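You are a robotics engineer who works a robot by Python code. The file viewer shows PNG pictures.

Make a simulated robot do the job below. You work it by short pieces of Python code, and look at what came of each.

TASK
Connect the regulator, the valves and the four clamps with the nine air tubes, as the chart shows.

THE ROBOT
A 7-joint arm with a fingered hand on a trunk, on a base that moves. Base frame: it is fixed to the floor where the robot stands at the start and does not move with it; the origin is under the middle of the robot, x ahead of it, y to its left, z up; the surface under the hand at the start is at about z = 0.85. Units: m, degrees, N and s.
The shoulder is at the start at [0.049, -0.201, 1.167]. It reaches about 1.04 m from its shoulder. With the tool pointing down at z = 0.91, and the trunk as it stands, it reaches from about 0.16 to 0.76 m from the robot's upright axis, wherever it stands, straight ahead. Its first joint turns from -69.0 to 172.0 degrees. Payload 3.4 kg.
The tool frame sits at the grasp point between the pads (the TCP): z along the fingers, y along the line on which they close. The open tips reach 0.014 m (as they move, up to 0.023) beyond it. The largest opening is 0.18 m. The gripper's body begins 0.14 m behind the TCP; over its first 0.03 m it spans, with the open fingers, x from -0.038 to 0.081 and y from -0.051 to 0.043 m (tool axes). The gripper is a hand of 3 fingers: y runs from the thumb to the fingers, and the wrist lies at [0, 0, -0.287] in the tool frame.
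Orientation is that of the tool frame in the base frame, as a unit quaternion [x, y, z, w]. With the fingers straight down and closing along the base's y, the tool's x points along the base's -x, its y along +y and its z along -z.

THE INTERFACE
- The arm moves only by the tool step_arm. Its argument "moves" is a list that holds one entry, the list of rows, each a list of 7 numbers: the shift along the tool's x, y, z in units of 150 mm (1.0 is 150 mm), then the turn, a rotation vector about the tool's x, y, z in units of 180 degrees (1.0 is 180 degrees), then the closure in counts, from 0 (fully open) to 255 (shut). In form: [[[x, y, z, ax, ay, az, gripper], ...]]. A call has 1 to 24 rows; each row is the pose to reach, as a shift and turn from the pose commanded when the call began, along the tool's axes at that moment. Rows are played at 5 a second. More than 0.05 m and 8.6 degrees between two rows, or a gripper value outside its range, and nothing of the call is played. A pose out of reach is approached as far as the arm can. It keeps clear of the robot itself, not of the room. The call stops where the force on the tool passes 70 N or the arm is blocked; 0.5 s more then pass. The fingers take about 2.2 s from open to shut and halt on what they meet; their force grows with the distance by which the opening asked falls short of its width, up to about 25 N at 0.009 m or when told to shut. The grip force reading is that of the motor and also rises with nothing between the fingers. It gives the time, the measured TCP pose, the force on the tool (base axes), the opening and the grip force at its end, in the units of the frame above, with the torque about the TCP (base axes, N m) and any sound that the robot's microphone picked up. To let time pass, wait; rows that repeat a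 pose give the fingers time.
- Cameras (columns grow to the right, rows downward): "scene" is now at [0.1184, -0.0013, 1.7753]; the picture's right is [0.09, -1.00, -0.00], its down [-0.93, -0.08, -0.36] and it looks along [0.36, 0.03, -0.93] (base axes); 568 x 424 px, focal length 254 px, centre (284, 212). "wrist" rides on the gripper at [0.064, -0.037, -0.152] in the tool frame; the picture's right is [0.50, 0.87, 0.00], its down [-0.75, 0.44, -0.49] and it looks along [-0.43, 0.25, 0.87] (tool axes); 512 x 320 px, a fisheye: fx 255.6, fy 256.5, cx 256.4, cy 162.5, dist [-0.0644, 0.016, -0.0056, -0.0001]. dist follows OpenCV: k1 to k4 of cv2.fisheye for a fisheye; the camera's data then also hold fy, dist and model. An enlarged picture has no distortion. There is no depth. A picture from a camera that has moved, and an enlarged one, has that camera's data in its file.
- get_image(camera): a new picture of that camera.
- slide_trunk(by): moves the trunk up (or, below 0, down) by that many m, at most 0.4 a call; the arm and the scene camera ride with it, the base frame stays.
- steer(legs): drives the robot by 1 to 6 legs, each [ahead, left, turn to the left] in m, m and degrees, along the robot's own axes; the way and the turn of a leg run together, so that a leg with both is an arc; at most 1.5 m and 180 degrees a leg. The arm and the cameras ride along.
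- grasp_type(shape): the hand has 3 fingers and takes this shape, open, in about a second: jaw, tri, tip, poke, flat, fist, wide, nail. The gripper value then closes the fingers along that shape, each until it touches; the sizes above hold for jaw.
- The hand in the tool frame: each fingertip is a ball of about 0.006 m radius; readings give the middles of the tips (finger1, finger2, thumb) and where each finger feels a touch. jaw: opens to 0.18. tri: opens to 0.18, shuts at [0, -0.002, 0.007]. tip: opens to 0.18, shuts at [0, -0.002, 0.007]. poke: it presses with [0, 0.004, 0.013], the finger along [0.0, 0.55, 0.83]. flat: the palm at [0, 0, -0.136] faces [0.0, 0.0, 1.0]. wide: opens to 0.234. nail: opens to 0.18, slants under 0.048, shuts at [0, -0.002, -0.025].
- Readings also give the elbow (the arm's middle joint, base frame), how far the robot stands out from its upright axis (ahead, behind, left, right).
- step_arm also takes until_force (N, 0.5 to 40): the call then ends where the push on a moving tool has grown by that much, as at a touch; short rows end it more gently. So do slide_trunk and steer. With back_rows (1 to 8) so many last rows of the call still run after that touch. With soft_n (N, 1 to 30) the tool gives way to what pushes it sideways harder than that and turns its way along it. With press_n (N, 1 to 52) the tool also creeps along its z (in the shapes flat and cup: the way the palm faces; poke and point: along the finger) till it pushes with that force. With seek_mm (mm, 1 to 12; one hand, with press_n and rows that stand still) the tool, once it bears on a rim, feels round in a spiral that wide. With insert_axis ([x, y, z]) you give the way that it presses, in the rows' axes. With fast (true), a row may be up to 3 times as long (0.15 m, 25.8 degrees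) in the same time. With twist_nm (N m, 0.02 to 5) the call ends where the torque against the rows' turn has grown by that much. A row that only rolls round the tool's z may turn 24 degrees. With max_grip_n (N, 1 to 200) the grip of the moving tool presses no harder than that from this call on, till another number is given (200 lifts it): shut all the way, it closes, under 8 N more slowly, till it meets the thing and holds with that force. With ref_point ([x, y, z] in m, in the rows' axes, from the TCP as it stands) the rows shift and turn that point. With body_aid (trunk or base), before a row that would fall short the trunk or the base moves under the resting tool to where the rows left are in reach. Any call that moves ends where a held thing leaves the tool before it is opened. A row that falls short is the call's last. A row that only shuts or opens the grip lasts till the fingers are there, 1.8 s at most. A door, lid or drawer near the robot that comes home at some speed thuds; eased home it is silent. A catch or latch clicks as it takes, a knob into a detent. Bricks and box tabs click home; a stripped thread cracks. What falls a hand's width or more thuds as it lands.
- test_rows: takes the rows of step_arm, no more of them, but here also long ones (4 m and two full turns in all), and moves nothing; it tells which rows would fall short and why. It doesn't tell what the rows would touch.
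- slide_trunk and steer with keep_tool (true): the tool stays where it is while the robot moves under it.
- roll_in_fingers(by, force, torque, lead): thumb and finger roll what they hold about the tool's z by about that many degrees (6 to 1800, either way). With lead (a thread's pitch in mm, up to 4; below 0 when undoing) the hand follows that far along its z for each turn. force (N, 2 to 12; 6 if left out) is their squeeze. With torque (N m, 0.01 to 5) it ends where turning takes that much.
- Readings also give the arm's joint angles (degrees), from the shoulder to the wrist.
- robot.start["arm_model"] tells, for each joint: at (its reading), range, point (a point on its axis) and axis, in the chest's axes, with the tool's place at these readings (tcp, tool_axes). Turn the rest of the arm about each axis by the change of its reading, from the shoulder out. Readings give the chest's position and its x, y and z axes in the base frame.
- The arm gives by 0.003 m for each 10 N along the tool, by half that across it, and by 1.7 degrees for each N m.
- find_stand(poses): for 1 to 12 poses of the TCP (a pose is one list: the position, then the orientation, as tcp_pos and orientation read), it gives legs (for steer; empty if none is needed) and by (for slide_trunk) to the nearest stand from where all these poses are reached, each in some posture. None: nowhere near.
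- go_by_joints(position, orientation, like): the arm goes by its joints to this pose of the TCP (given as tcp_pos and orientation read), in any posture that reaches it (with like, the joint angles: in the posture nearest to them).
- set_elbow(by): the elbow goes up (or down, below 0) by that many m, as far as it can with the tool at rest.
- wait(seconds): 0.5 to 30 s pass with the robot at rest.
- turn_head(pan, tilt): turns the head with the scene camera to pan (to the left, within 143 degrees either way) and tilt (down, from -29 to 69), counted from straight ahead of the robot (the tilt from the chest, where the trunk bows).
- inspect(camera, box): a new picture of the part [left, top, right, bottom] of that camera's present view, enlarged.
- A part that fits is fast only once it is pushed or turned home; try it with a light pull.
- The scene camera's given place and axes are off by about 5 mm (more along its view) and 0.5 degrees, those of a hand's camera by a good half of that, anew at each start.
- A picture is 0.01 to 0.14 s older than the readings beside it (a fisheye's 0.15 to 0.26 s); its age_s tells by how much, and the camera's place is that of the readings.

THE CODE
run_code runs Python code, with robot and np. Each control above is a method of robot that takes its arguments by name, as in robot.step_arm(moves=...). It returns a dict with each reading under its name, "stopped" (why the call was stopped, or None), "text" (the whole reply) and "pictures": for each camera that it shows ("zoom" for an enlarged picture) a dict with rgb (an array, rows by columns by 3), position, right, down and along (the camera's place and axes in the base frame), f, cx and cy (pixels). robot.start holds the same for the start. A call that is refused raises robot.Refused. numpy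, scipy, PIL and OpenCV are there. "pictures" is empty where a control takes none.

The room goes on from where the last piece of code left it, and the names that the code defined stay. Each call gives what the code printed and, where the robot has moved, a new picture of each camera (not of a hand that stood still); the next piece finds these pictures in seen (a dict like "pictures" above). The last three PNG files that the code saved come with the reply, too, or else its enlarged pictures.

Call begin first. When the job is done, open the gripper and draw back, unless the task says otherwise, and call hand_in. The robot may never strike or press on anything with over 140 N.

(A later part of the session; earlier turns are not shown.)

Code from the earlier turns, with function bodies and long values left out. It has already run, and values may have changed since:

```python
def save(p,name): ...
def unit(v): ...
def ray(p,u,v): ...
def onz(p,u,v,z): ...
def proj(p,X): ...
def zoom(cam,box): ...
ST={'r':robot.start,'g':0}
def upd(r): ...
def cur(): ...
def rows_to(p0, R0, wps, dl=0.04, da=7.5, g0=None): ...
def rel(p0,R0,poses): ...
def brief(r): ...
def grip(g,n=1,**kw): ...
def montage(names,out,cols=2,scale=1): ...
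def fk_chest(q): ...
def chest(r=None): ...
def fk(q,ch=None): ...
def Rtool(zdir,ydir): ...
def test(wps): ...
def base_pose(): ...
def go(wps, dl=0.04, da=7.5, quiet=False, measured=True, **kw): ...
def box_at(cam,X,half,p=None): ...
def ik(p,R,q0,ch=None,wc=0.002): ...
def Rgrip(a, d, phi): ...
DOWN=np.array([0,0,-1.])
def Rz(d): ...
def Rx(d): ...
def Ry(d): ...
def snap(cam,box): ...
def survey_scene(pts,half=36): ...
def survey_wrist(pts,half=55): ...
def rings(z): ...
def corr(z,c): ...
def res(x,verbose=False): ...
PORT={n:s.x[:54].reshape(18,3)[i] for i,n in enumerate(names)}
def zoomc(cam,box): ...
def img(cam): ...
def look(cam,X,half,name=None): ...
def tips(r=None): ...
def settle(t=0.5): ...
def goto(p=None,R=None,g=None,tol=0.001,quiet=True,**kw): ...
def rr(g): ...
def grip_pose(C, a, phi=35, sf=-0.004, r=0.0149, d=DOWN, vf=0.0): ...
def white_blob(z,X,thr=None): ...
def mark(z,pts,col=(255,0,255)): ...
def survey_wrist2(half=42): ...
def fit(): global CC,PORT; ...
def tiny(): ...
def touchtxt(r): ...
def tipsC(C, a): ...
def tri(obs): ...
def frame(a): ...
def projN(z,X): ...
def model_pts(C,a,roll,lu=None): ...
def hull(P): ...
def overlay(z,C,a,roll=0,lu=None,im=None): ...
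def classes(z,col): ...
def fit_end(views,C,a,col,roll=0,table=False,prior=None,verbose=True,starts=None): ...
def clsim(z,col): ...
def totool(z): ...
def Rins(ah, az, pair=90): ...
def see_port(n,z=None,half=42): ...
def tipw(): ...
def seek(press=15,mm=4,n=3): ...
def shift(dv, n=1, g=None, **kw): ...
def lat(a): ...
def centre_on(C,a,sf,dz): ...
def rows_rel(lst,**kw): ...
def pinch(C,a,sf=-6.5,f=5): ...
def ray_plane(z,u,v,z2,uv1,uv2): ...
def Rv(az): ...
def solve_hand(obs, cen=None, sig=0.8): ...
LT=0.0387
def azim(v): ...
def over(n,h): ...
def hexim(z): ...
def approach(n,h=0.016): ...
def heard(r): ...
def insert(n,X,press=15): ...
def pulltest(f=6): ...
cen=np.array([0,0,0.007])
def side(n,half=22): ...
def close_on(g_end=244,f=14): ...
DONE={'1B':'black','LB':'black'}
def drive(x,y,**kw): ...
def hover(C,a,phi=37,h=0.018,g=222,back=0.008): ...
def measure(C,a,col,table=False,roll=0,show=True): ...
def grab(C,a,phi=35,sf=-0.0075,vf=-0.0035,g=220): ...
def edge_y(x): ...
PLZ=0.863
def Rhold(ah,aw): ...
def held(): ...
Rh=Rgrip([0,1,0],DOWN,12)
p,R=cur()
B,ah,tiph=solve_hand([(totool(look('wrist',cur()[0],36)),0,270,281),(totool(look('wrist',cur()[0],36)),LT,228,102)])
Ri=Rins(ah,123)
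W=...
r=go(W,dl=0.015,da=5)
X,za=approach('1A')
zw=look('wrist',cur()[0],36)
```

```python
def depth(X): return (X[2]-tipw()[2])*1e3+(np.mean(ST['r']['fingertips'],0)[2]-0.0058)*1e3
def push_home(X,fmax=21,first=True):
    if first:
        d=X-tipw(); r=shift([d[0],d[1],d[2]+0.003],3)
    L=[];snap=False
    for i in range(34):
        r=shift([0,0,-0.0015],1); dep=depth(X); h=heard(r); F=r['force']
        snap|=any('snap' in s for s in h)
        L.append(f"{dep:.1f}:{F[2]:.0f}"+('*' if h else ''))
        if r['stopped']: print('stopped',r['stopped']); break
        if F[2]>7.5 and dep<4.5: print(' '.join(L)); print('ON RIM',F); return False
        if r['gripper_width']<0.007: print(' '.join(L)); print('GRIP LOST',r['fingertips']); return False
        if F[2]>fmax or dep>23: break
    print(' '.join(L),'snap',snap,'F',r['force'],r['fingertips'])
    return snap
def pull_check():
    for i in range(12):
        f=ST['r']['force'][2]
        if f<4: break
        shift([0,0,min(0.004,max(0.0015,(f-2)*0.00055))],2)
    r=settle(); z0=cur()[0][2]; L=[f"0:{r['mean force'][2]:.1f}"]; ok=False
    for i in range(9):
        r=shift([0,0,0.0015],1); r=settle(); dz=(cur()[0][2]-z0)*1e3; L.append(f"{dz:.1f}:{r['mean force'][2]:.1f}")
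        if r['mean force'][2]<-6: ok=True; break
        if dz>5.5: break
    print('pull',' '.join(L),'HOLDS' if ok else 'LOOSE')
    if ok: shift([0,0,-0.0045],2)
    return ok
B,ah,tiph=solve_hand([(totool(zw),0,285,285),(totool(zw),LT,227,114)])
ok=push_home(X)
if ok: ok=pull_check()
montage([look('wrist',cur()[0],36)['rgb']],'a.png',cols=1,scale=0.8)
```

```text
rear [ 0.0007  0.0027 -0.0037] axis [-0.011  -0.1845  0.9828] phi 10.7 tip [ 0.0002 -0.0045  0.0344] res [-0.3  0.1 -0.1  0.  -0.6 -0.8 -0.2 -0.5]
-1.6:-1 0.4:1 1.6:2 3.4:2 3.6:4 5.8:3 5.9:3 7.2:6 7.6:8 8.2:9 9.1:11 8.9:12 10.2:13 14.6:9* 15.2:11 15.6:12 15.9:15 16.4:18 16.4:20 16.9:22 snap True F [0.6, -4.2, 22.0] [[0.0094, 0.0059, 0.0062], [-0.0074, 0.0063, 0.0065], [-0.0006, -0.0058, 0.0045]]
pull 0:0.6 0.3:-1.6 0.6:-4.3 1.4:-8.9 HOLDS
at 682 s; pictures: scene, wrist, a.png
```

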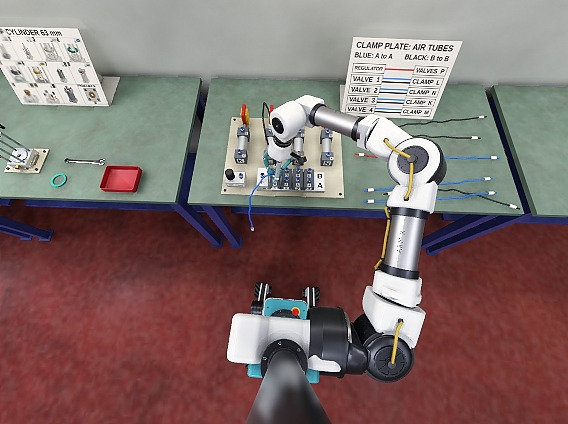

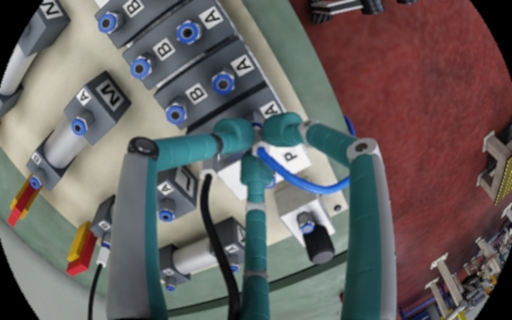

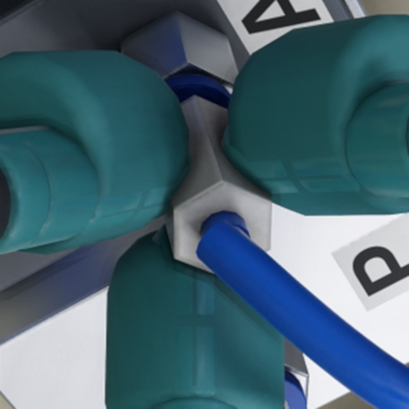

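```python
DONE['1A']='blue'
def release(up=0.10,away=None):
    r=grip(212,2); p,R=cur()
    W=[(p+[0,0,0.03],R),(p+[0,0,up]+(np.zeros(3) if away is None else np.array(away)),R)]
    r=go(W,dl=0.012,until_force=6,quiet=True); print('released',r['tcp_pos'],r['force'],r['stopped']); return r
release(0.075)
Ri=Rv(90)
r=go([(PORT['1B']+[0,0,0.085],Ri,200)],dl=0.01,da=5,until_force=5); settle(0.8)
zw=look('wrist',PORT['1B']+[0,0,.02],60)
montage([mark(zw,[PORT['1B'],PORT['1B']+[0,0,.0235],PORT['1A']+[0,0,.0235]])],'a.png',cols=1)
```

```text
released [0.3453, 0.5546, 1.0211] [-0.4, 0.4, 0.0] None
t=689.2 p=[0.3875, 0.5536, 1.0104] F=[0.6, -0.3, 0.1] T=[-0.01, 0.0, 0.01] w=0.0387 ff=0.0 q=[123.2, 2.7, -126.7, 62.3, -47.5, 77.0, 135.2] stop=None
at 690 s; pictures: scene, wrist, a.png
```

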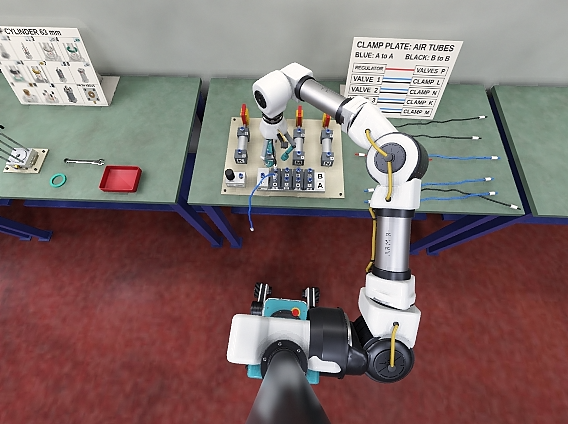

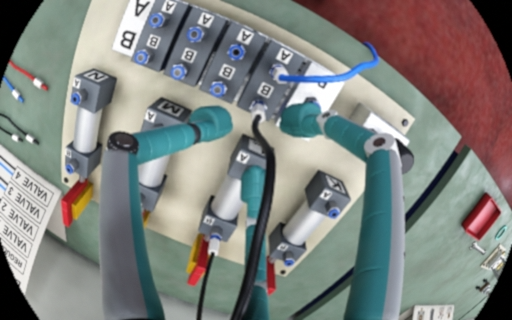

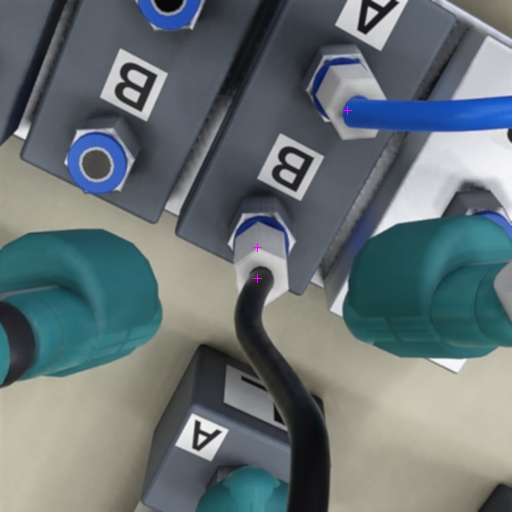

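```python
def regrip_port(n,Ri,h=0.017):
    X=PORT[n]
    r=go([(X+[0,0,h+0.012]-Ri@cen,Ri,215)],dl=0.008,until_force=5,quiet=True); 
    if r['stopped']: print(r['stopped']); return False
    r=go([(X+[0,0,h]-Ri@cen,Ri,215)],dl=0.004,until_force=5,quiet=True); settle()
    z1=look('wrist',cur()[0],36)
    r=close_on(245,15)
    z0=cur()[0][2];L=[]
    for i in range(16):
        r=shift([0,0,-0.0015],1); L.append(f"{(z0-cur()[0][2])*1e3:.1f}:{r['force'][2]:.0f}"+('*' if heard(r) else ''))
        if r['force'][2]>21 or r['gripper_width']<0.007: break
    print(' '.join(L))
    ok=pull_check()
    montage([z1['rgb'],look('wrist',cur()[0],36)['rgb']],'a.png',scale=0.7)
    return ok
ok=regrip_port('1B',Ri)
```

```text
grip 0.0119 8.9 [[0.0104, 0.0049, 0.0067], [-0.0077, 0.0034, 0.006], [0.001, -0.0119, 0.006]] [-1.06, -1.03, -0.09]
0.4:1 0.9:5 1.0:7 1.2:9 1.5:10 1.2:12 1.8:17 1.8:16 2.8:20 2.9:21 3.1:23
pull 0:1.1 2.2:0.2 2.2:-2.1 1.3:-3.5 5.4:-8.6 HOLDS
at 714 s; pictures: scene, wrist, a.png
```

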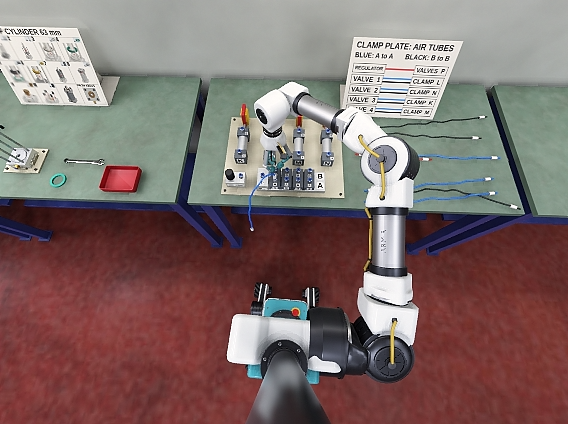

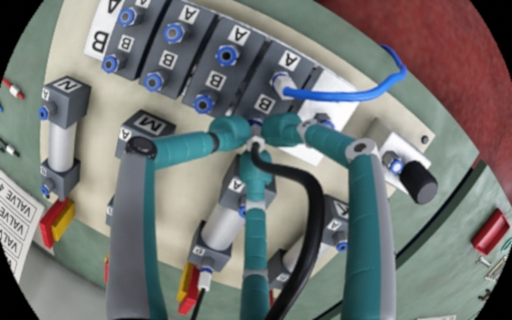

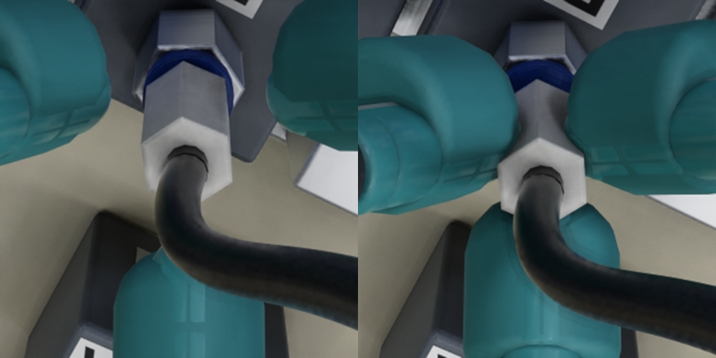

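```python
release(0.09)
p,R=cur()
r=go([(p+[-0.06,0.03,0.04],R,190),([.2,.56,1.1],R)],dl=0.015,until_force=5)
Rp=Rgrip(DOWN,[1,0,0],22)
r=go([([.17,.52,1.08],Rv(180)),([.16,.48,1.05],Rv(270)),([.15,.46,1.0],Rp)],dl=0.03); settle(1.0)
za=look('scene',[.25,.66,.75],55); zb=look('wrist',[.23,.68,.65],60)
montage([za['rgb'],zb['rgb']],'a.png')
```

```text
released [0.3901, 0.5576, 1.0381] [-0.5, 0.1, 0.3] None
t=728.7 p=[0.1985, 0.56, 1.1013] F=[-0.6, -0.6, -0.9] T=[0.03, -0.03, 0.02] w=0.0461 ff=0.0 q=[140.7, 11.0, -117.4, 94.8, -44.6, 75.4, 155.9] stop=None
t=737.1 p=[0.1488, 0.4614, 0.9987] F=[-0.1, -0.5, -0.1] T=[-0.01, 0.01, 0.02] w=0.0461 ff=0.1 q=[114.6, 26.2, -90.5, 131.4, -92.2, 90.2, -74.4] stop=None
at 738 s; pictures: scene, wrist, a.png
```

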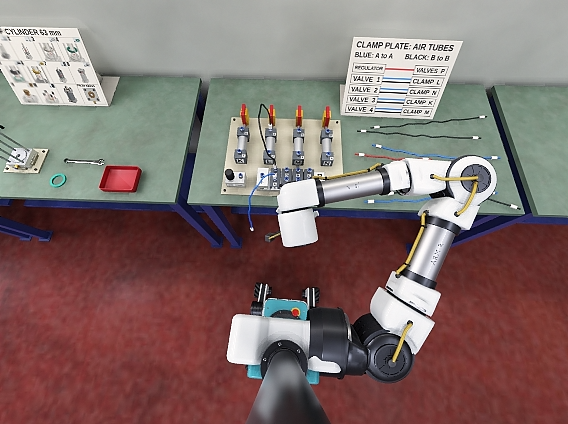

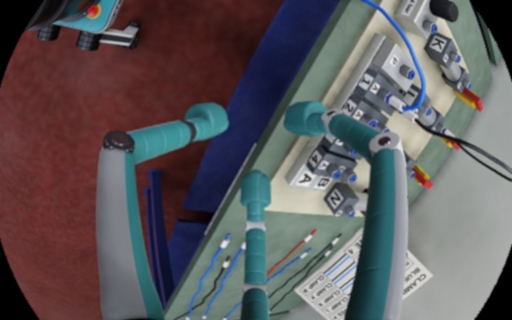

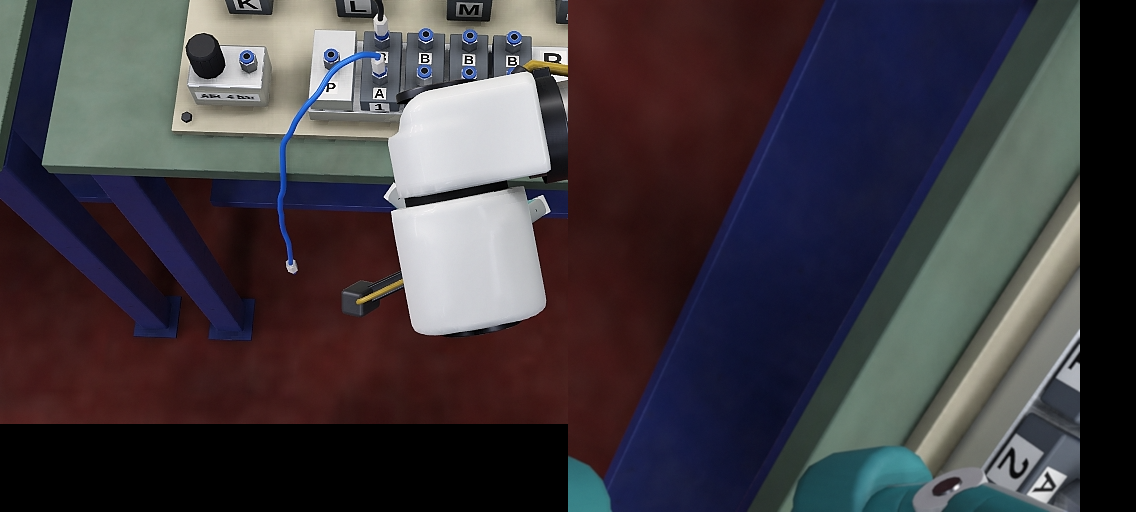

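```python
def onx(z,u,v,x):
    o,d=ray(z,u,v); return o+d*(x-o[0])/d[0]
Cg=onx(za,292,266,0.235); print(Cg)
zsc=look('scene',Cg,16); print(proj(zsc,Cg))
r=drive(-0.28,Cg[1]-0.07)
pg=Cg-Rp@np.array([0,0,0.011])
W=[(pg+[-0.09,0,0.15],Rp,190),(pg+[-0.07,0,0],Rp,190),(pg,Rp,190)]
t=test(W); print(t[:200])
if 'every row' in t:
    r=go(W[:2],dl=0.025); r=settle(0.8); print(r['elbow'])
    zw1=look('wrist',Cg,50)
    montage([mark(zsc,[Cg]),mark(zw1,[Cg])],'a.png',scale=0.8)
```

```text
[0.235  0.6685 0.5863]
[284.8516 212.2958]
base [-0.2806, 0.5867, 0.1] [0.0925, 0.5658, 0.9978] None
every row is in reach
fingertips at the last pose, as now bent (base frame): [[0.249, 0.697, 0.596], [0.249, 0.645, 0.596], [0.208, 0.671, 0.579]]
t=746.8 p=[0.1623, 0.6731, 0.5972] F=[-0.2, 0.3, 0.2] T=[0.06, 0.01, -0.01] w=0.0462 ff=0.1 q=[78.8, 3.2, -119.2, 93.1, -133.5, 68.1, -70.7] stop=None
[0.1275, 0.3917, 1.0611]
at 748 s; pictures: scene, wrist, a.png
```

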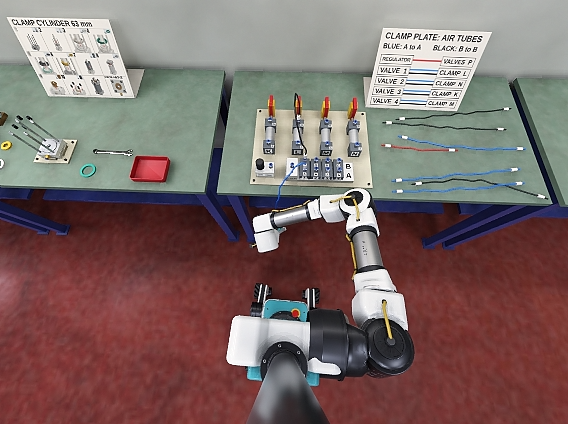

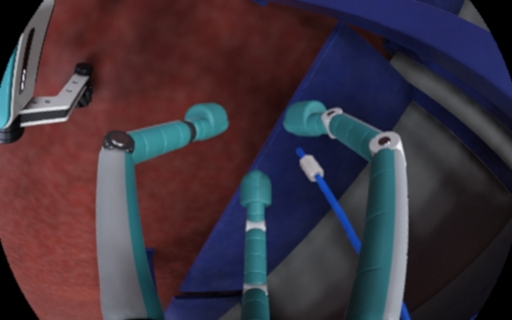

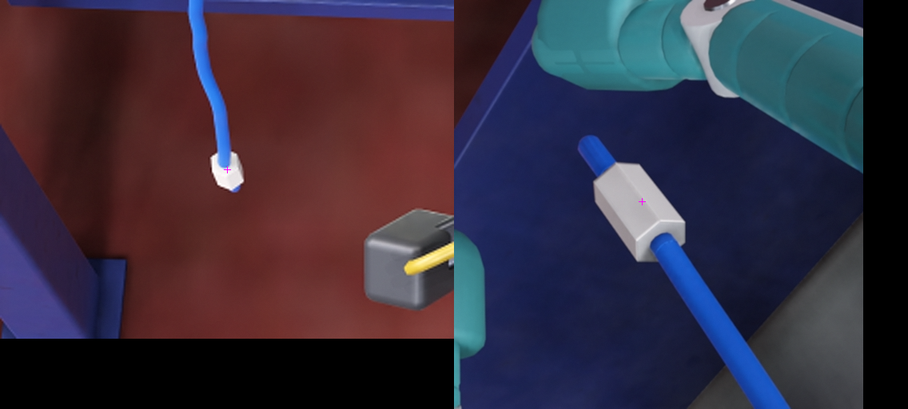

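```python
_classes=classes
def classes(z,col):
    t,w,b=_classes(z,col)
    if col=='blue': b=b&(z['rgb'][...,2]>105)
    return t,w,b
def hang_measure(Cg,col,views):
    pg=Cg-Rp@np.array([0,0,0.011])
    r=go([(pg+[-0.07,0.03,0.0],Rz(-35)@Rp)],quiet=True); settle(0.6); views=views+[look('wrist',Cg,42)]
    r=go([(pg+[-0.05,0,0.0],Rp)],quiet=True); settle(0.6); views=views+[look('wrist',Cg,42)]
    C,a,ro,lu=fit_end(views,Cg,DOWN,col,prior=lambda C,a:300*(1-a@DOWN)*10)
    montage([overlay(z,C,a,ro,lu) for z in views],'b.png',cols=len(views),scale=0.5)
    return C
def hang_grab(C,zoff=0.0105):
    pg=C-Rp@np.array([0,0,zoff])
    r=go([(pg+[-0.025,0,0],Rp,200)],dl=0.01,quiet=True); goto(pg+[0.001,0,0],Rp,210,dl=0.008); settle(1.0)
    zs=[mark(look('wrist',cur()[0],36),[C])]
    for g in (226,234,239):
        r=grip(g,2,max_grip_n=5); r=settle(0.5); print(g,r['gripper_width'],r['finger_force'],r['fingertips'],touchtxt(r))
        if g!=226: zs.append(look('wrist',cur()[0],36)['rgb'])
    r=grip(244,2,max_grip_n=12); r=settle(0.7); print(r['gripper_width'],r['finger_force'],r['fingertips'],touchtxt(r))
    zs.append(look('wrist',cur()[0],36)['rgb'])
    montage(zs,'a.png',cols=4,scale=0.6)
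C=hang_measure(Cg,'blue',[zsc,zw1])
if np.linalg.norm(C-Cg)<0.012: hang_grab(C)
```

```text
fit [0.2349 0.6683 0.5871] [ 0.0149 -0.0002 -0.9999] roll 18.8 score 175.3
226 0.0209 0.1 [[0.0141, 0.0081, 0.0072], [-0.0141, 0.0081, 0.0073], [0.0, -0.0169, 0.0073]] []
234 0.016 2.3 [[0.0093, 0.0064, 0.0059], [-0.0109, 0.0057, 0.0066], [-0.0001, -0.0131, 0.007]] []
239 0.0145 5.0 [[0.0087, 0.0047, 0.0058], [-0.0091, 0.0054, 0.0054], [0.0002, -0.0117, 0.0062]] ['touch: [[0.0052, 0.0029, 0.006], [-0.0053, 0.0031, 0.0057], [0.0004, -0.0073, 0.0068]]']
0.0145 12.3 [[0.0081, 0.0039, 0.0053], [-0.0091, 0.0054, 0.0054], [0.0001, -0.0108, 0.0062]] ['touch: [[0.0042, 0.0035, 0.0056], [-0.0051, 0.003, 0.0061], [0.0005, -0.0076, 0.0061]]']
at 763 s; pictures: scene, wrist, b.png, a.png
```

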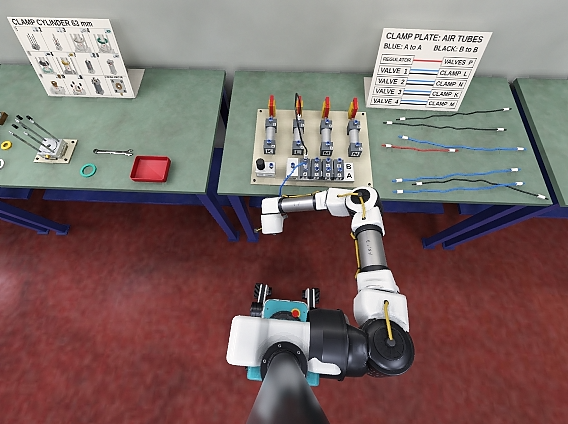

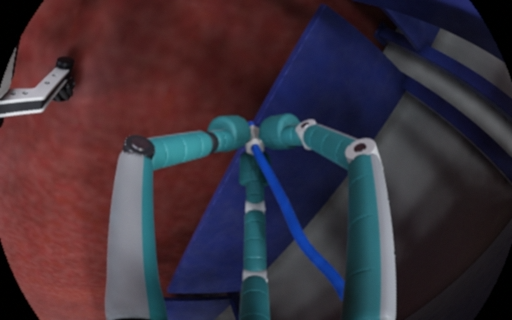

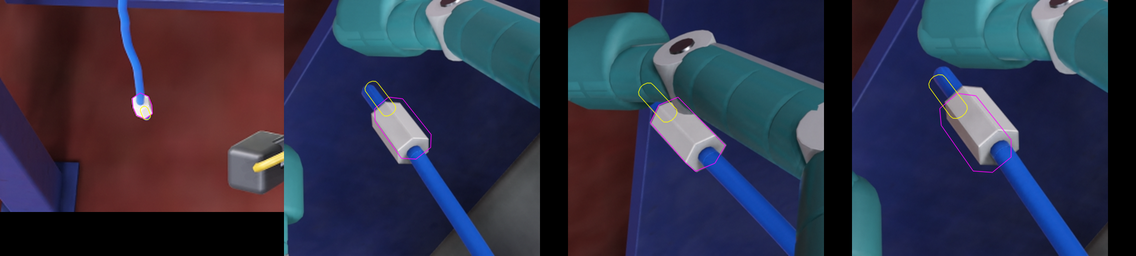

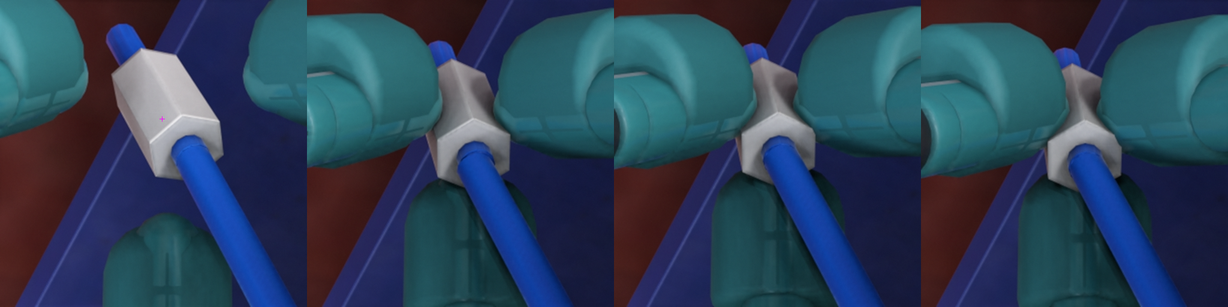

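```python
r=grip(245,2,max_grip_n=14)
ah=unit([0,-0.12,1]); tiph=np.array([0,-0.004,0.039])
p,R=cur()
r=go([(p+[-0.05,0.01,0.03],R),([.16,.72,0.85],R),([.2,.74,1.06],Rins(ah,-40))],dl=0.025,da=6)
r=drive(-0.12,0.62)
Ri=Rins(ah,-100)
r=go([([.44,.75,1.06],Rins(ah,-90)),(PORT['LA']+[0,0.07,0.05]-Ri@tiph,Ri)],dl=0.02,da=6); settle(0.8); print(held(),ST['r']['fingertips'])
zw=look('wrist',cur()[0],36)
montage([zw['rgb'],look('scene',[.43,.62,1.02],60)['rgb']],'a.png')
```

```text
t=768.7 p=[0.2018, 0.7432, 1.0592] F=[0.4, 0.3, 0.1] T=[-0.01, 0.01, 0.01] w=0.0132 ff=13.8 q=[110.9, 0.0, -85.4, 76.0, -81.6, 101.8, -63.6] stop=None
base [-0.1157, 0.6174, 0.7] [0.3663, 0.7748, 1.0579] None
t=776.3 p=[0.4614, 0.6609, 1.0212] F=[-0.8, -0.7, -0.5] T=[-0.02, 0.0, 0.02] w=0.0132 ff=14.0 q=[107.5, 10.6, -91.1, 67.6, -81.7, 102.2, -22.6] stop=None
True [[0.0081, 0.0041, 0.0061], [-0.0078, 0.0047, 0.0058], [-0.0001, -0.0099, 0.0062]]
at 777 s; pictures: scene, wrist, a.png
```

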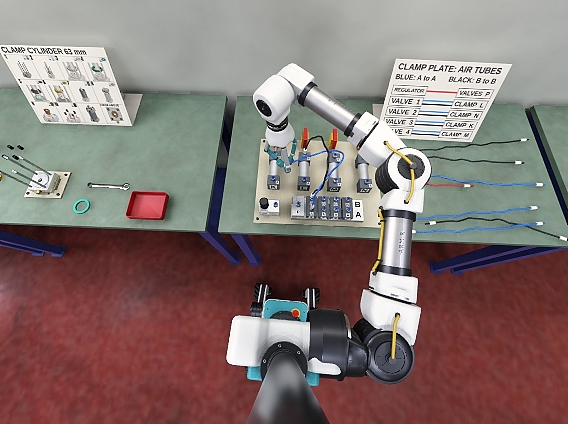

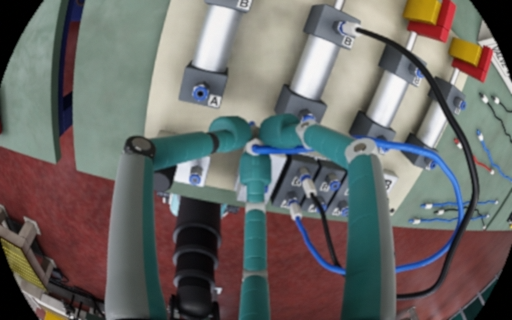

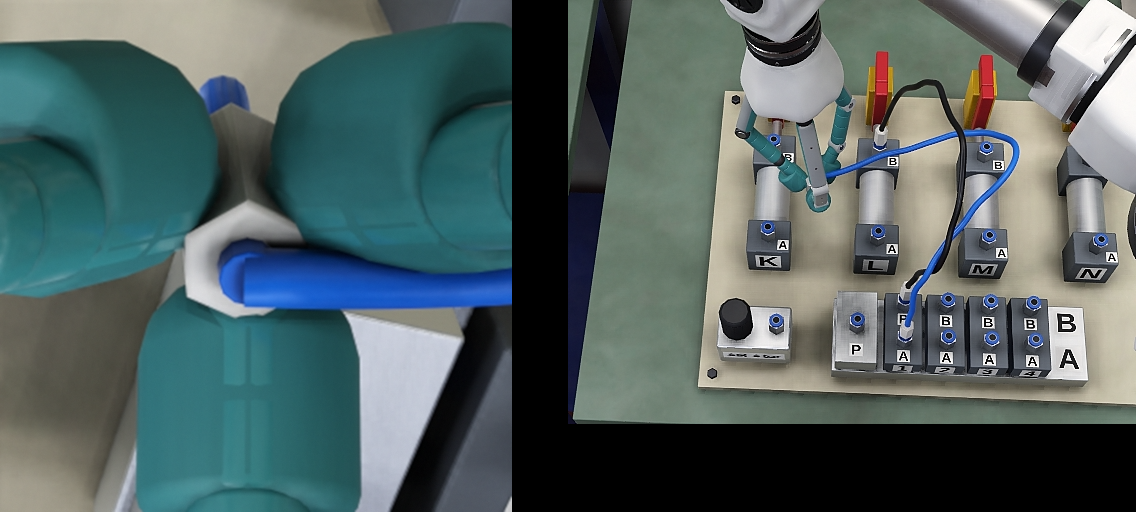

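```python
B,ah,tiph=solve_hand([(totool(zw),0,247,260),(totool(zw),LT,225,102)])
Ri=Rins(ah,-100)
r=go([(PORT['LA']+[0,0,0.035]-Ri@tiph,Ri)],dl=0.012,until_force=5)
X,za=approach('LA')
zw=look('wrist',cur()[0],36); print(ST['r']['fingertips'])
montage([mark(za,[X,tipw()]),hexim(zw)],'a.png',scale=0.8)
```

```text
rear [-0.0002 -0.0004  0.0005] axis [ 0.0039 -0.0897  0.996 ] phi 5.2 tip [-0.0001 -0.0038  0.039 ] res [ 0.3 -0.   0.  -0.   0.4  0.6  0.1  0.3]
t=780.6 p=[0.4625, 0.5879, 1.0026] F=[0.3, 0.0, -0.4] T=[-0.02, 0.01, 0.0] w=0.0132 ff=14.5 q=[105.6, 21.8, -90.9, 76.6, -82.8, 100.2, -24.9] stop=None
port seen [0.4617 0.5887 0.929 ] survey [0.4621 0.5892 0.929 ] tip [0.4615 0.5902 0.9434] [0.13, -0.23, -0.1]
[[0.0081, 0.0041, 0.0061], [-0.0078, 0.0047, 0.0058], [-0.0001, -0.0099, 0.0062]]
at 783 s; pictures: scene, wrist, a.png
```

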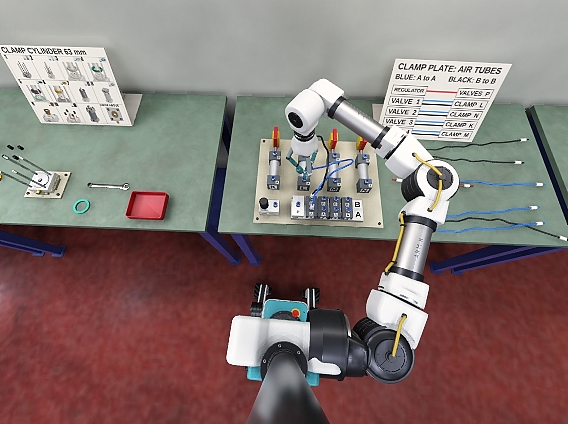

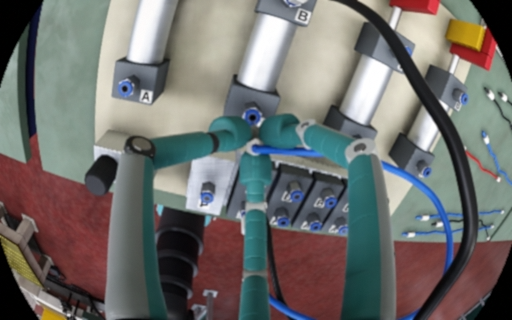

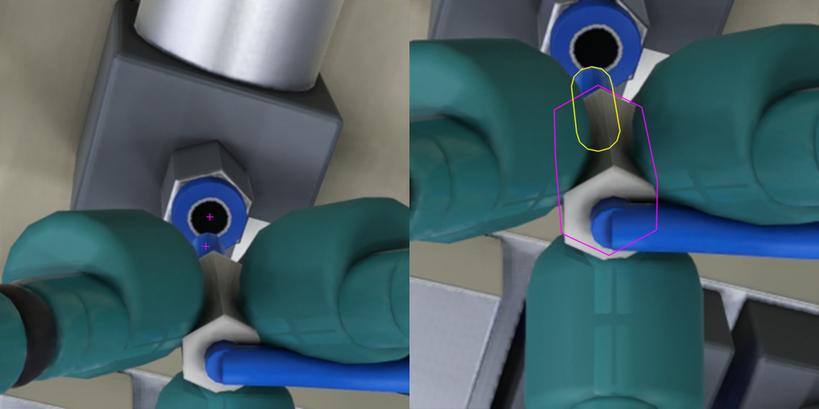

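```python
ok=push_home(X)
if ok: ok=pull_check()
zw=look('wrist',cur()[0],36)
if ok:
    DONE['LA']='blue'
    release(0.05,[0,0.02,0]); p,R=cur()
    r=go([(p+[0,0.08,0.05],R),(p+[0,0.12,0.16],R)],dl=0.012,until_force=5); settle(1.5)
montage([zw['rgb'],look('scene',[.45,.52,1.0],55)['rgb']],'a.png')
```

```text
-1.3:0 0.2:-1 2.3:-0 2.5:0 5.1:0 5.6:2 6.1:2 7.8:2 9.0:4 11.0:6 9.9:6 10.2:8 11.9:10 12.1:10 16.7:8* 17.4:9 17.5:10 17.8:12 17.4:14 17.2:15 17.6:19 18.0:21 snap True F [0.5, 1.1, 21.2] [[0.0084, 0.0054, 0.0063], [-0.0078, 0.0047, 0.0058], [0.0001, -0.0098, 0.005]]
pull 0:-0.9 0.4:-3.9 0.1:-5.8 1.5:-8.1 HOLDS
released [0.4597, 0.6067, 1.0018] [0.5, 0.4, -1.3] None
t=813.2 p=[0.4607, 0.7262, 1.162] F=[0.1, 0.5, 1.1] T=[-0.01, 0.01, -0.01] w=0.0295 ff=0.2 q=[121.2, -2.9, -94.9, 45.0, -69.2, 109.1, -30.3] stop=None
at 815 s; pictures: scene, wrist, a.png
```

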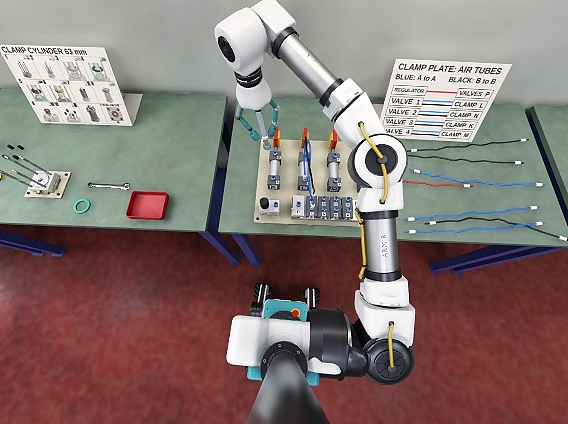

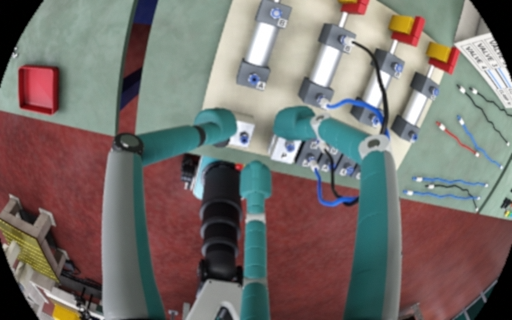

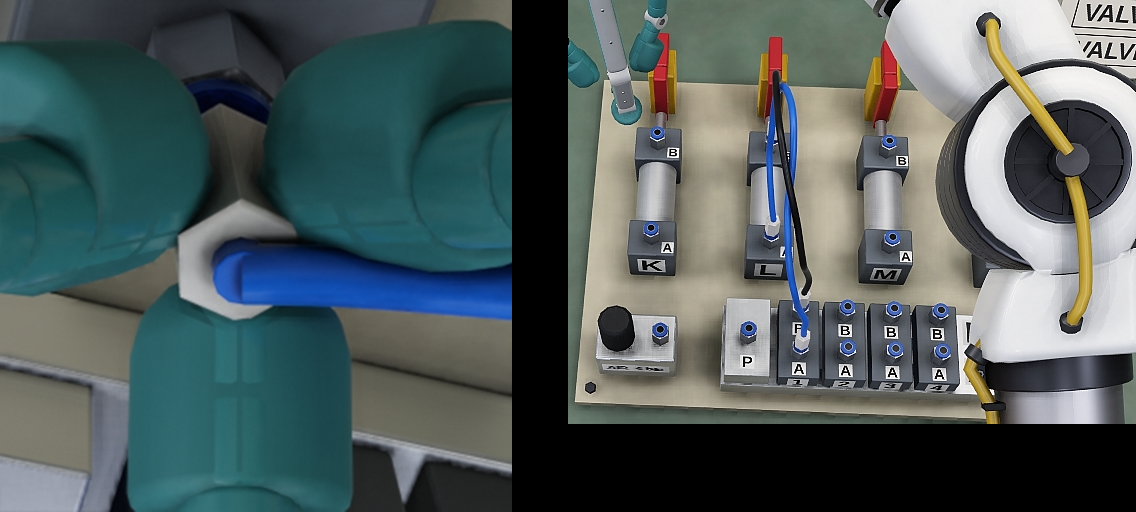

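```python
Rt=Rgrip([0,1,0],DOWN,50)
r=go([([.40,.76,1.22],Rgrip([0,1,0],DOWN,70),222),([.40,.72,1.32],Rt)],dl=0.03)
r=drive(-0.05,0.30)
r=go([([.45,.20,1.25],Rt)],dl=0.03)
zt_=look('scene',[.52,.12,.86],55); save(zt_,'a.png')
```

```text
t=816.8 p=[0.3996, 0.7187, 1.3185] F=[0.3, 0.0, 0.3] T=[0.01, 0.01, -0.02] w=0.023 ff=0.0 q=[115.7, 24.4, -69.8, 73.4, -56.8, 87.6, -28.3] stop=None
base [-0.0555, 0.3016, -0.6] [0.4618, 0.4122, 1.3189] None
STOP/short: None err [ 0.0022 -0.0123  0.001 ] 
t=824.0 p=[0.4522, 0.1877, 1.251] F=[0.8, -0.3, 0.7] T=[0.01, 0.02, -0.03] w=0.023 ff=0.0 q=[104.5, 50.3, -63.8, 84.9, -54.7, 96.7, -41.9] stop=None
at 824 s; pictures: scene, wrist, a.png
```

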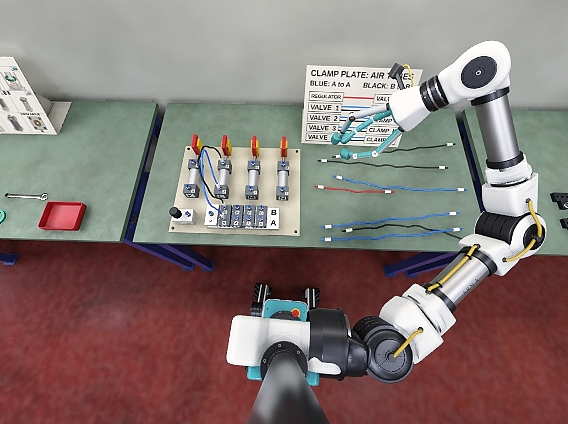

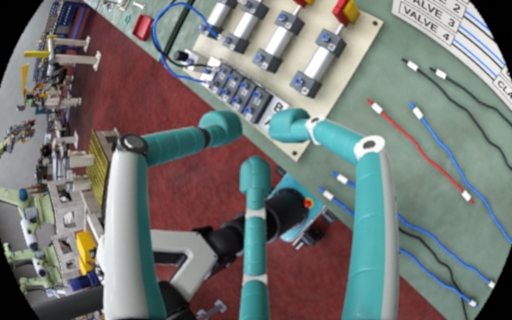

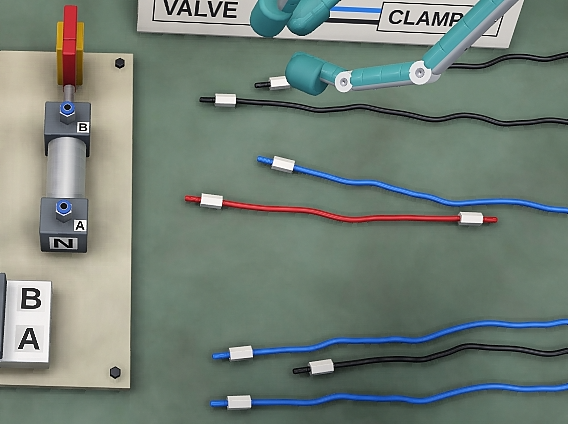

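```python
def from_clicks(z,c,t,zz=0.857):
    C=onz(z,*c,zz);T=onz(z,*t,zz); return C,unit(T-C)
def hover_t(C,a,col):
    p,R=grip_pose(C,a,phi=38,sf=-0.012,r=0.014,vf=0)
    t=test([(p+[0,0,0.08],R,222),(p,R,222)])
    if 'every row' not in t: print(t); return C,a
    r=go([(p+[0,0,0.08],R,222)],dl=0.03,quiet=True); settle(0.5); r=go([(p+[0,0,0.018],R,222)],dl=0.012,quiet=True,until_force=4); settle(0.8)
    return measure(C,a,col,table=True)
C,a=from_clicks(zt_,(283,164),(258,159)); print(C,a)
C,a=hover_t(C,a,'blue')
```

```text
[0.5777 0.1207 0.857 ] [0.1494 0.9888 0.    ]
fit [0.5763 0.1207 0.857 ] [0.2051 0.9787 0.    ] roll 0 score 258.8
tips [[-9.6, -17.8, 15.5], [-11.5, 12.5, 15.2], [6.0, -1.5, 36.2]]
at 832 s; pictures: scene, wrist, a.png
```

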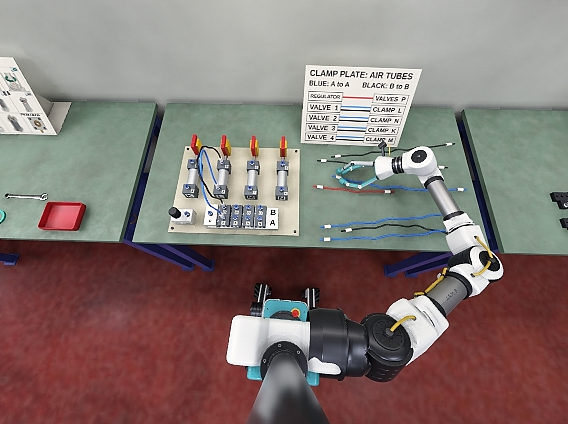

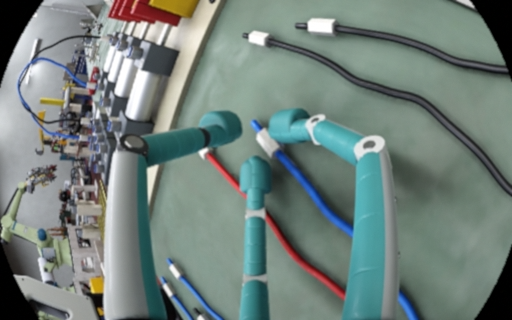

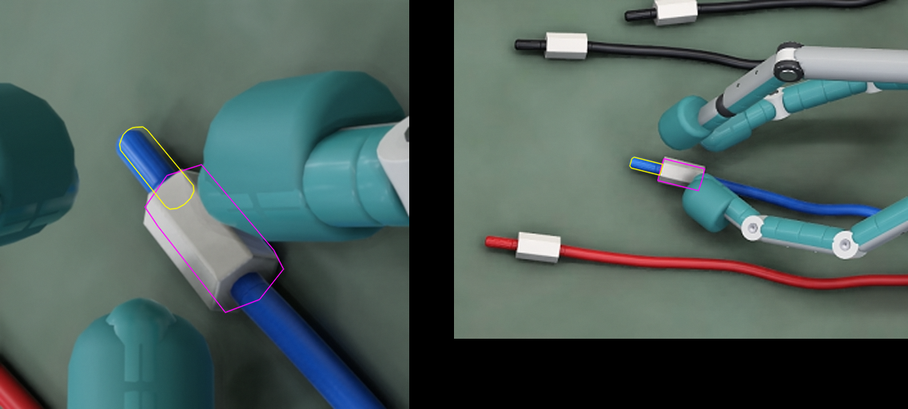

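```python
def prop(C,a,col,x=None,az=None):
    r=pinch(C,a,sf=-6.0,f=5)
    p,R=cur(); T=C+a*0.0277; th=R.T@(T-p)
    x=T[0] if x is None else x
    an=a if az is None else np.array([np.cos(np.radians(az)),np.sin(np.radians(az)),0])
    Rn=Rz(azim(an)-azim(a))@R
    Tt=np.array([x,edge_y(x)+0.008,T[2]])
    pp=Tt-Rn@th
    r=go([(p+[0,0,0.012],R),(p+(pp-p)*0.3+[0,0,0.024],R),(pp+[0,0,0.024],Rn),(pp+[0,0,0.012],Rn)],dl=0.03,quiet=True); print('carried',r['gripper_width'],r['stopped'],r['force'])
    r=grip(220,2); r=shift([0,-0.004,0.012],2); settle(0.8)
    aw=unit(an+[0,0,0.1]); Tt[2]=PLZ+0.003
    return measure(Tt-aw*0.0277,aw,col)
C,a=prop(C,a,'blue',x=0.585,az=85)
```

```text
above [[-5.6, -14.5, 6.3], [-7.5, 15.9, 6.0], [10.0, 1.8, 27.0]]
down [[-5.5, -14.3, 0.1], [-6.1, 15.0, -0.9], [10.7, 0.7, 19.9]] [0.2, 0.9, 2.8] True
shut [[-2.2, -12.7, 0.0], [-3.7, 9.8, 0.5], [3.9, -0.6, 11.0]] 0.0127 [0.8, -0.7, 5.4] ['touch: [[0.0075, 0.0054, 0.0067], [-0.0079, 0.005, 0.0074], [0.0004, -0.0046, 0.0094]]']
carried 0.0102 None [0.7, 0.0, -0.5]
fit [0.5811 0.2648 0.8653] [0.0578 0.998  0.0238] roll -7.0 score 298.7
tips [[-8.2, -18.0, 7.6], [-10.0, 14.4, 8.3], [7.8, -1.7, 30.7]]
at 843 s; pictures: scene, wrist, a.png
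```

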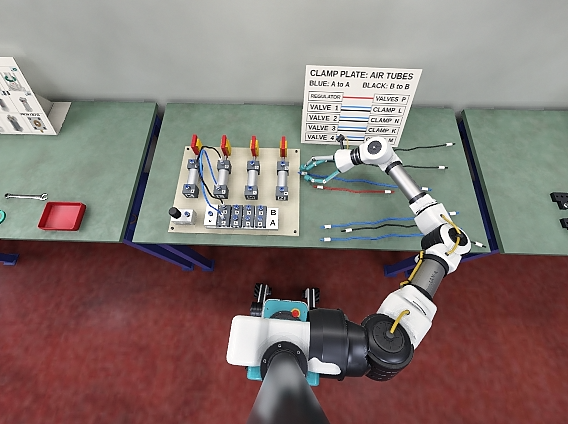

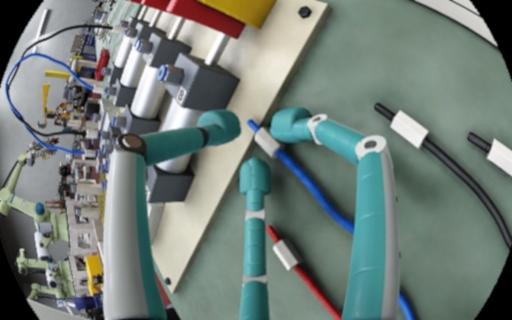

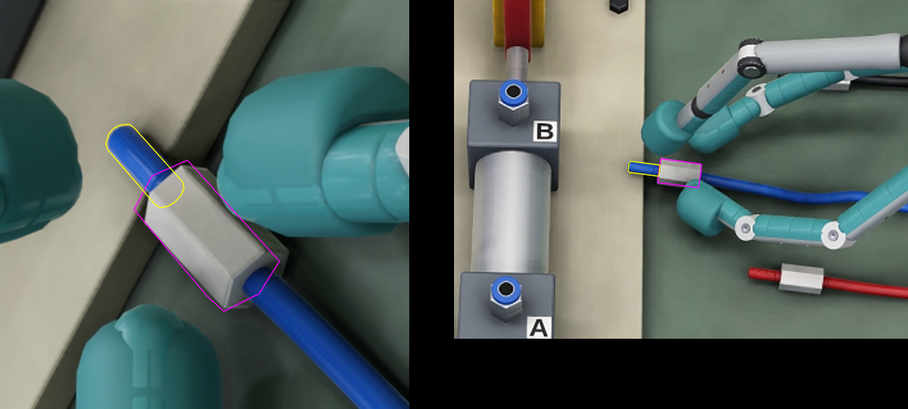

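```python
grab(C,a,phi=33,sf=-0.0045,vf=-0.004)
r=grip(246,2,max_grip_n=15); r=settle(1.0); print(r['gripper_width'],r['finger_force'],r['fingertips'],touchtxt(r))
```

```text
at [[-6.7, -15.6, -7.9], [-5.9, 16.7, -6.4], [9.0, 0.0, 17.7]] [0.1, 0.0, -0.7] False
229 0.0179 0.1 [[0.0141, 0.0088, 0.0069], [-0.0138, 0.0078, 0.0069], [-0.0003, -0.0156, 0.0073]]
237 0.0138 4.3 [[0.0104, 0.0047, 0.0063], [-0.0112, 0.0048, 0.007], [0.0003, -0.0085, 0.0062]]
held 0.0123 10.1 [[0.0107, 0.0055, 0.0066], [-0.0074, 0.0039, 0.0061], [-0.0006, -0.0052, 0.0048]] ['touch: [[0.007, 0.0034, 0.0058], [-0.0035, 0.0036, 0.0063], [0.002, -0.002, 0.0075]]']
0.0115 14.0 [[0.0111, 0.0052, 0.0064], [-0.0074, 0.0039, 0.0061], [0.0007, -0.0034, 0.0036]] ['touch: [[0.0074, 0.0056, 0.0057], [-0.0051, 0.0048, 0.0057], [0.0009, -0.0008, 0.0055]]']
at 855 s; pictures: scene, wrist, a.png
```

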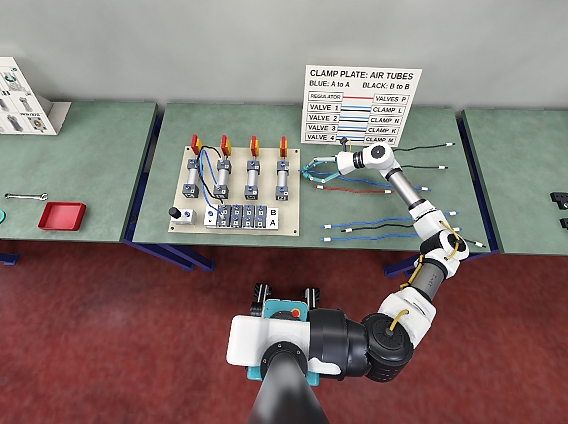

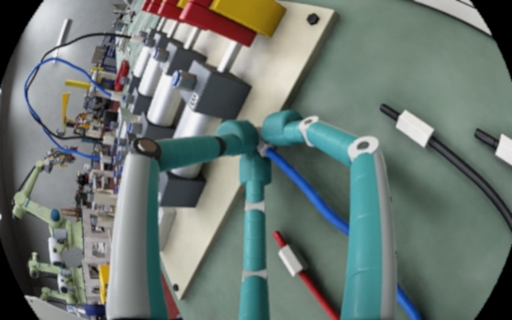

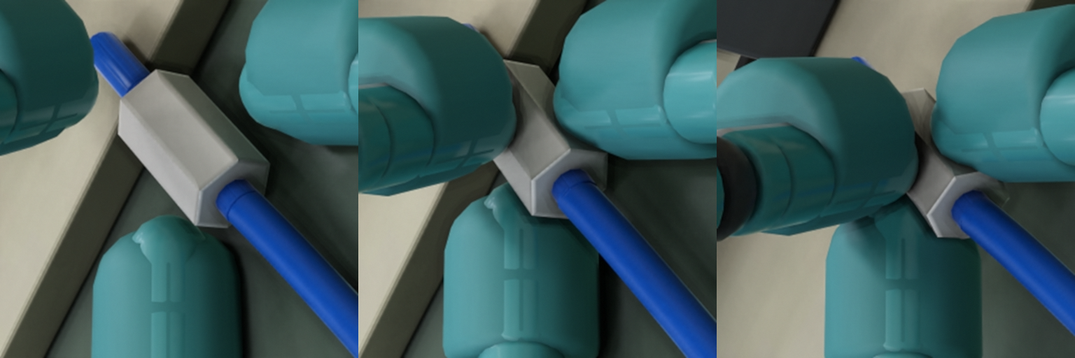

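```python
r=grip(243,2,max_grip_n=6); r=shift([0,0,-0.017],5); r=grip(220,2); r=shift([0,-0.004,0.010],2); settle(0.8)
C,a=measure(C,a,'blue',show=False)
def grab(C,a,phi=33,sf=-0.0045,g=220):
    C=np.array([C[0],C[1],0.8635]); a=unit([a[0],a[1],0.07])
    p,R=grip_pose(C,a,phi=phi,sf=sf,r=0.0125,vf=-0.0035)
    goto(p+[0,0,0.010],R,g,dl=0.01)
    dv=p-cur()[0]; r=shift(dv+[0,0,0.004],3)
    r=shift([0,0,-0.008],8,until_force=2.5); print('at',tipsC(C,a),r['force'],bool(r['stopped']))
    z1=look('wrist',cur()[0],36)
    r=rows_rel([([0,0,-0.001],229),([0,0,-0.001],229),([0,0,-0.001],229)],max_grip_n=5)
    r=rows_rel([([0,0,-0.001],236),([0,0,-0.001],236),([0,0,-0.001],236)],max_grip_n=5); print(236,r['gripper_width'],r['finger_force'],r['fingertips'],r['force'])
    r=grip(241,2,max_grip_n=6); print(241,r['gripper_width'],r['finger_force'],r['fingertips'],r['force'])
    z2=look('wrist',cur()[0],36)
    r=shift([0,0,0.02],4); r=grip(246,2,max_grip_n=14); r=settle(1.5); print('held',r['gripper_width'],r['finger_force'],r['fingertips'],touchtxt(r))
    z3=look('wrist',cur()[0],36)
    montage([z1['rgb'],z2['rgb'],z3['rgb']],'a.png',cols=3,scale=0.6)
    ft=np.array(r['fingertips']); return (ft[0,1]+ft[1,1])/2-ft[2,1]>0.0122
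if C[2]>0.861: print(grab(C,a))
```

```text
fit [0.5823 0.2657 0.8649] [0.0733 0.9971 0.0181] roll -5.2 score 281.7
tips [[-10.1, -14.2, 7.1], [-10.8, 17.1, 7.1], [3.1, 0.5, 29.6]]
at [[-5.6, -15.6, -5.5], [-6.0, 15.8, -5.4], [7.9, -1.0, 16.9]] [1.5, 0.5, 2.7] True
236 0.0145 4.1 [[0.0098, 0.0049, 0.006], [-0.0088, 0.0048, 0.0062], [0.0, -0.0108, 0.0052]] [-0.3, 0.2, 1.0]
241 0.0158 6.4 [[0.0094, 0.0064, 0.0063], [-0.0085, 0.0042, 0.0058], [-0.0004, -0.0098, 0.0046]] [0.5, 0.1, 0.0]
held 0.0145 14.0 [[0.0095, 0.0059, 0.0061], [-0.007, 0.0059, 0.0042], [0.0006, -0.0081, 0.0055]] ['touch: [[0.0066, 0.0044, 0.0051], [-0.0036, 0.0043, 0.0048], [0.0, -0.0067, 0.006]]']
True
at 873 s; pictures: scene, wrist, a.png
```

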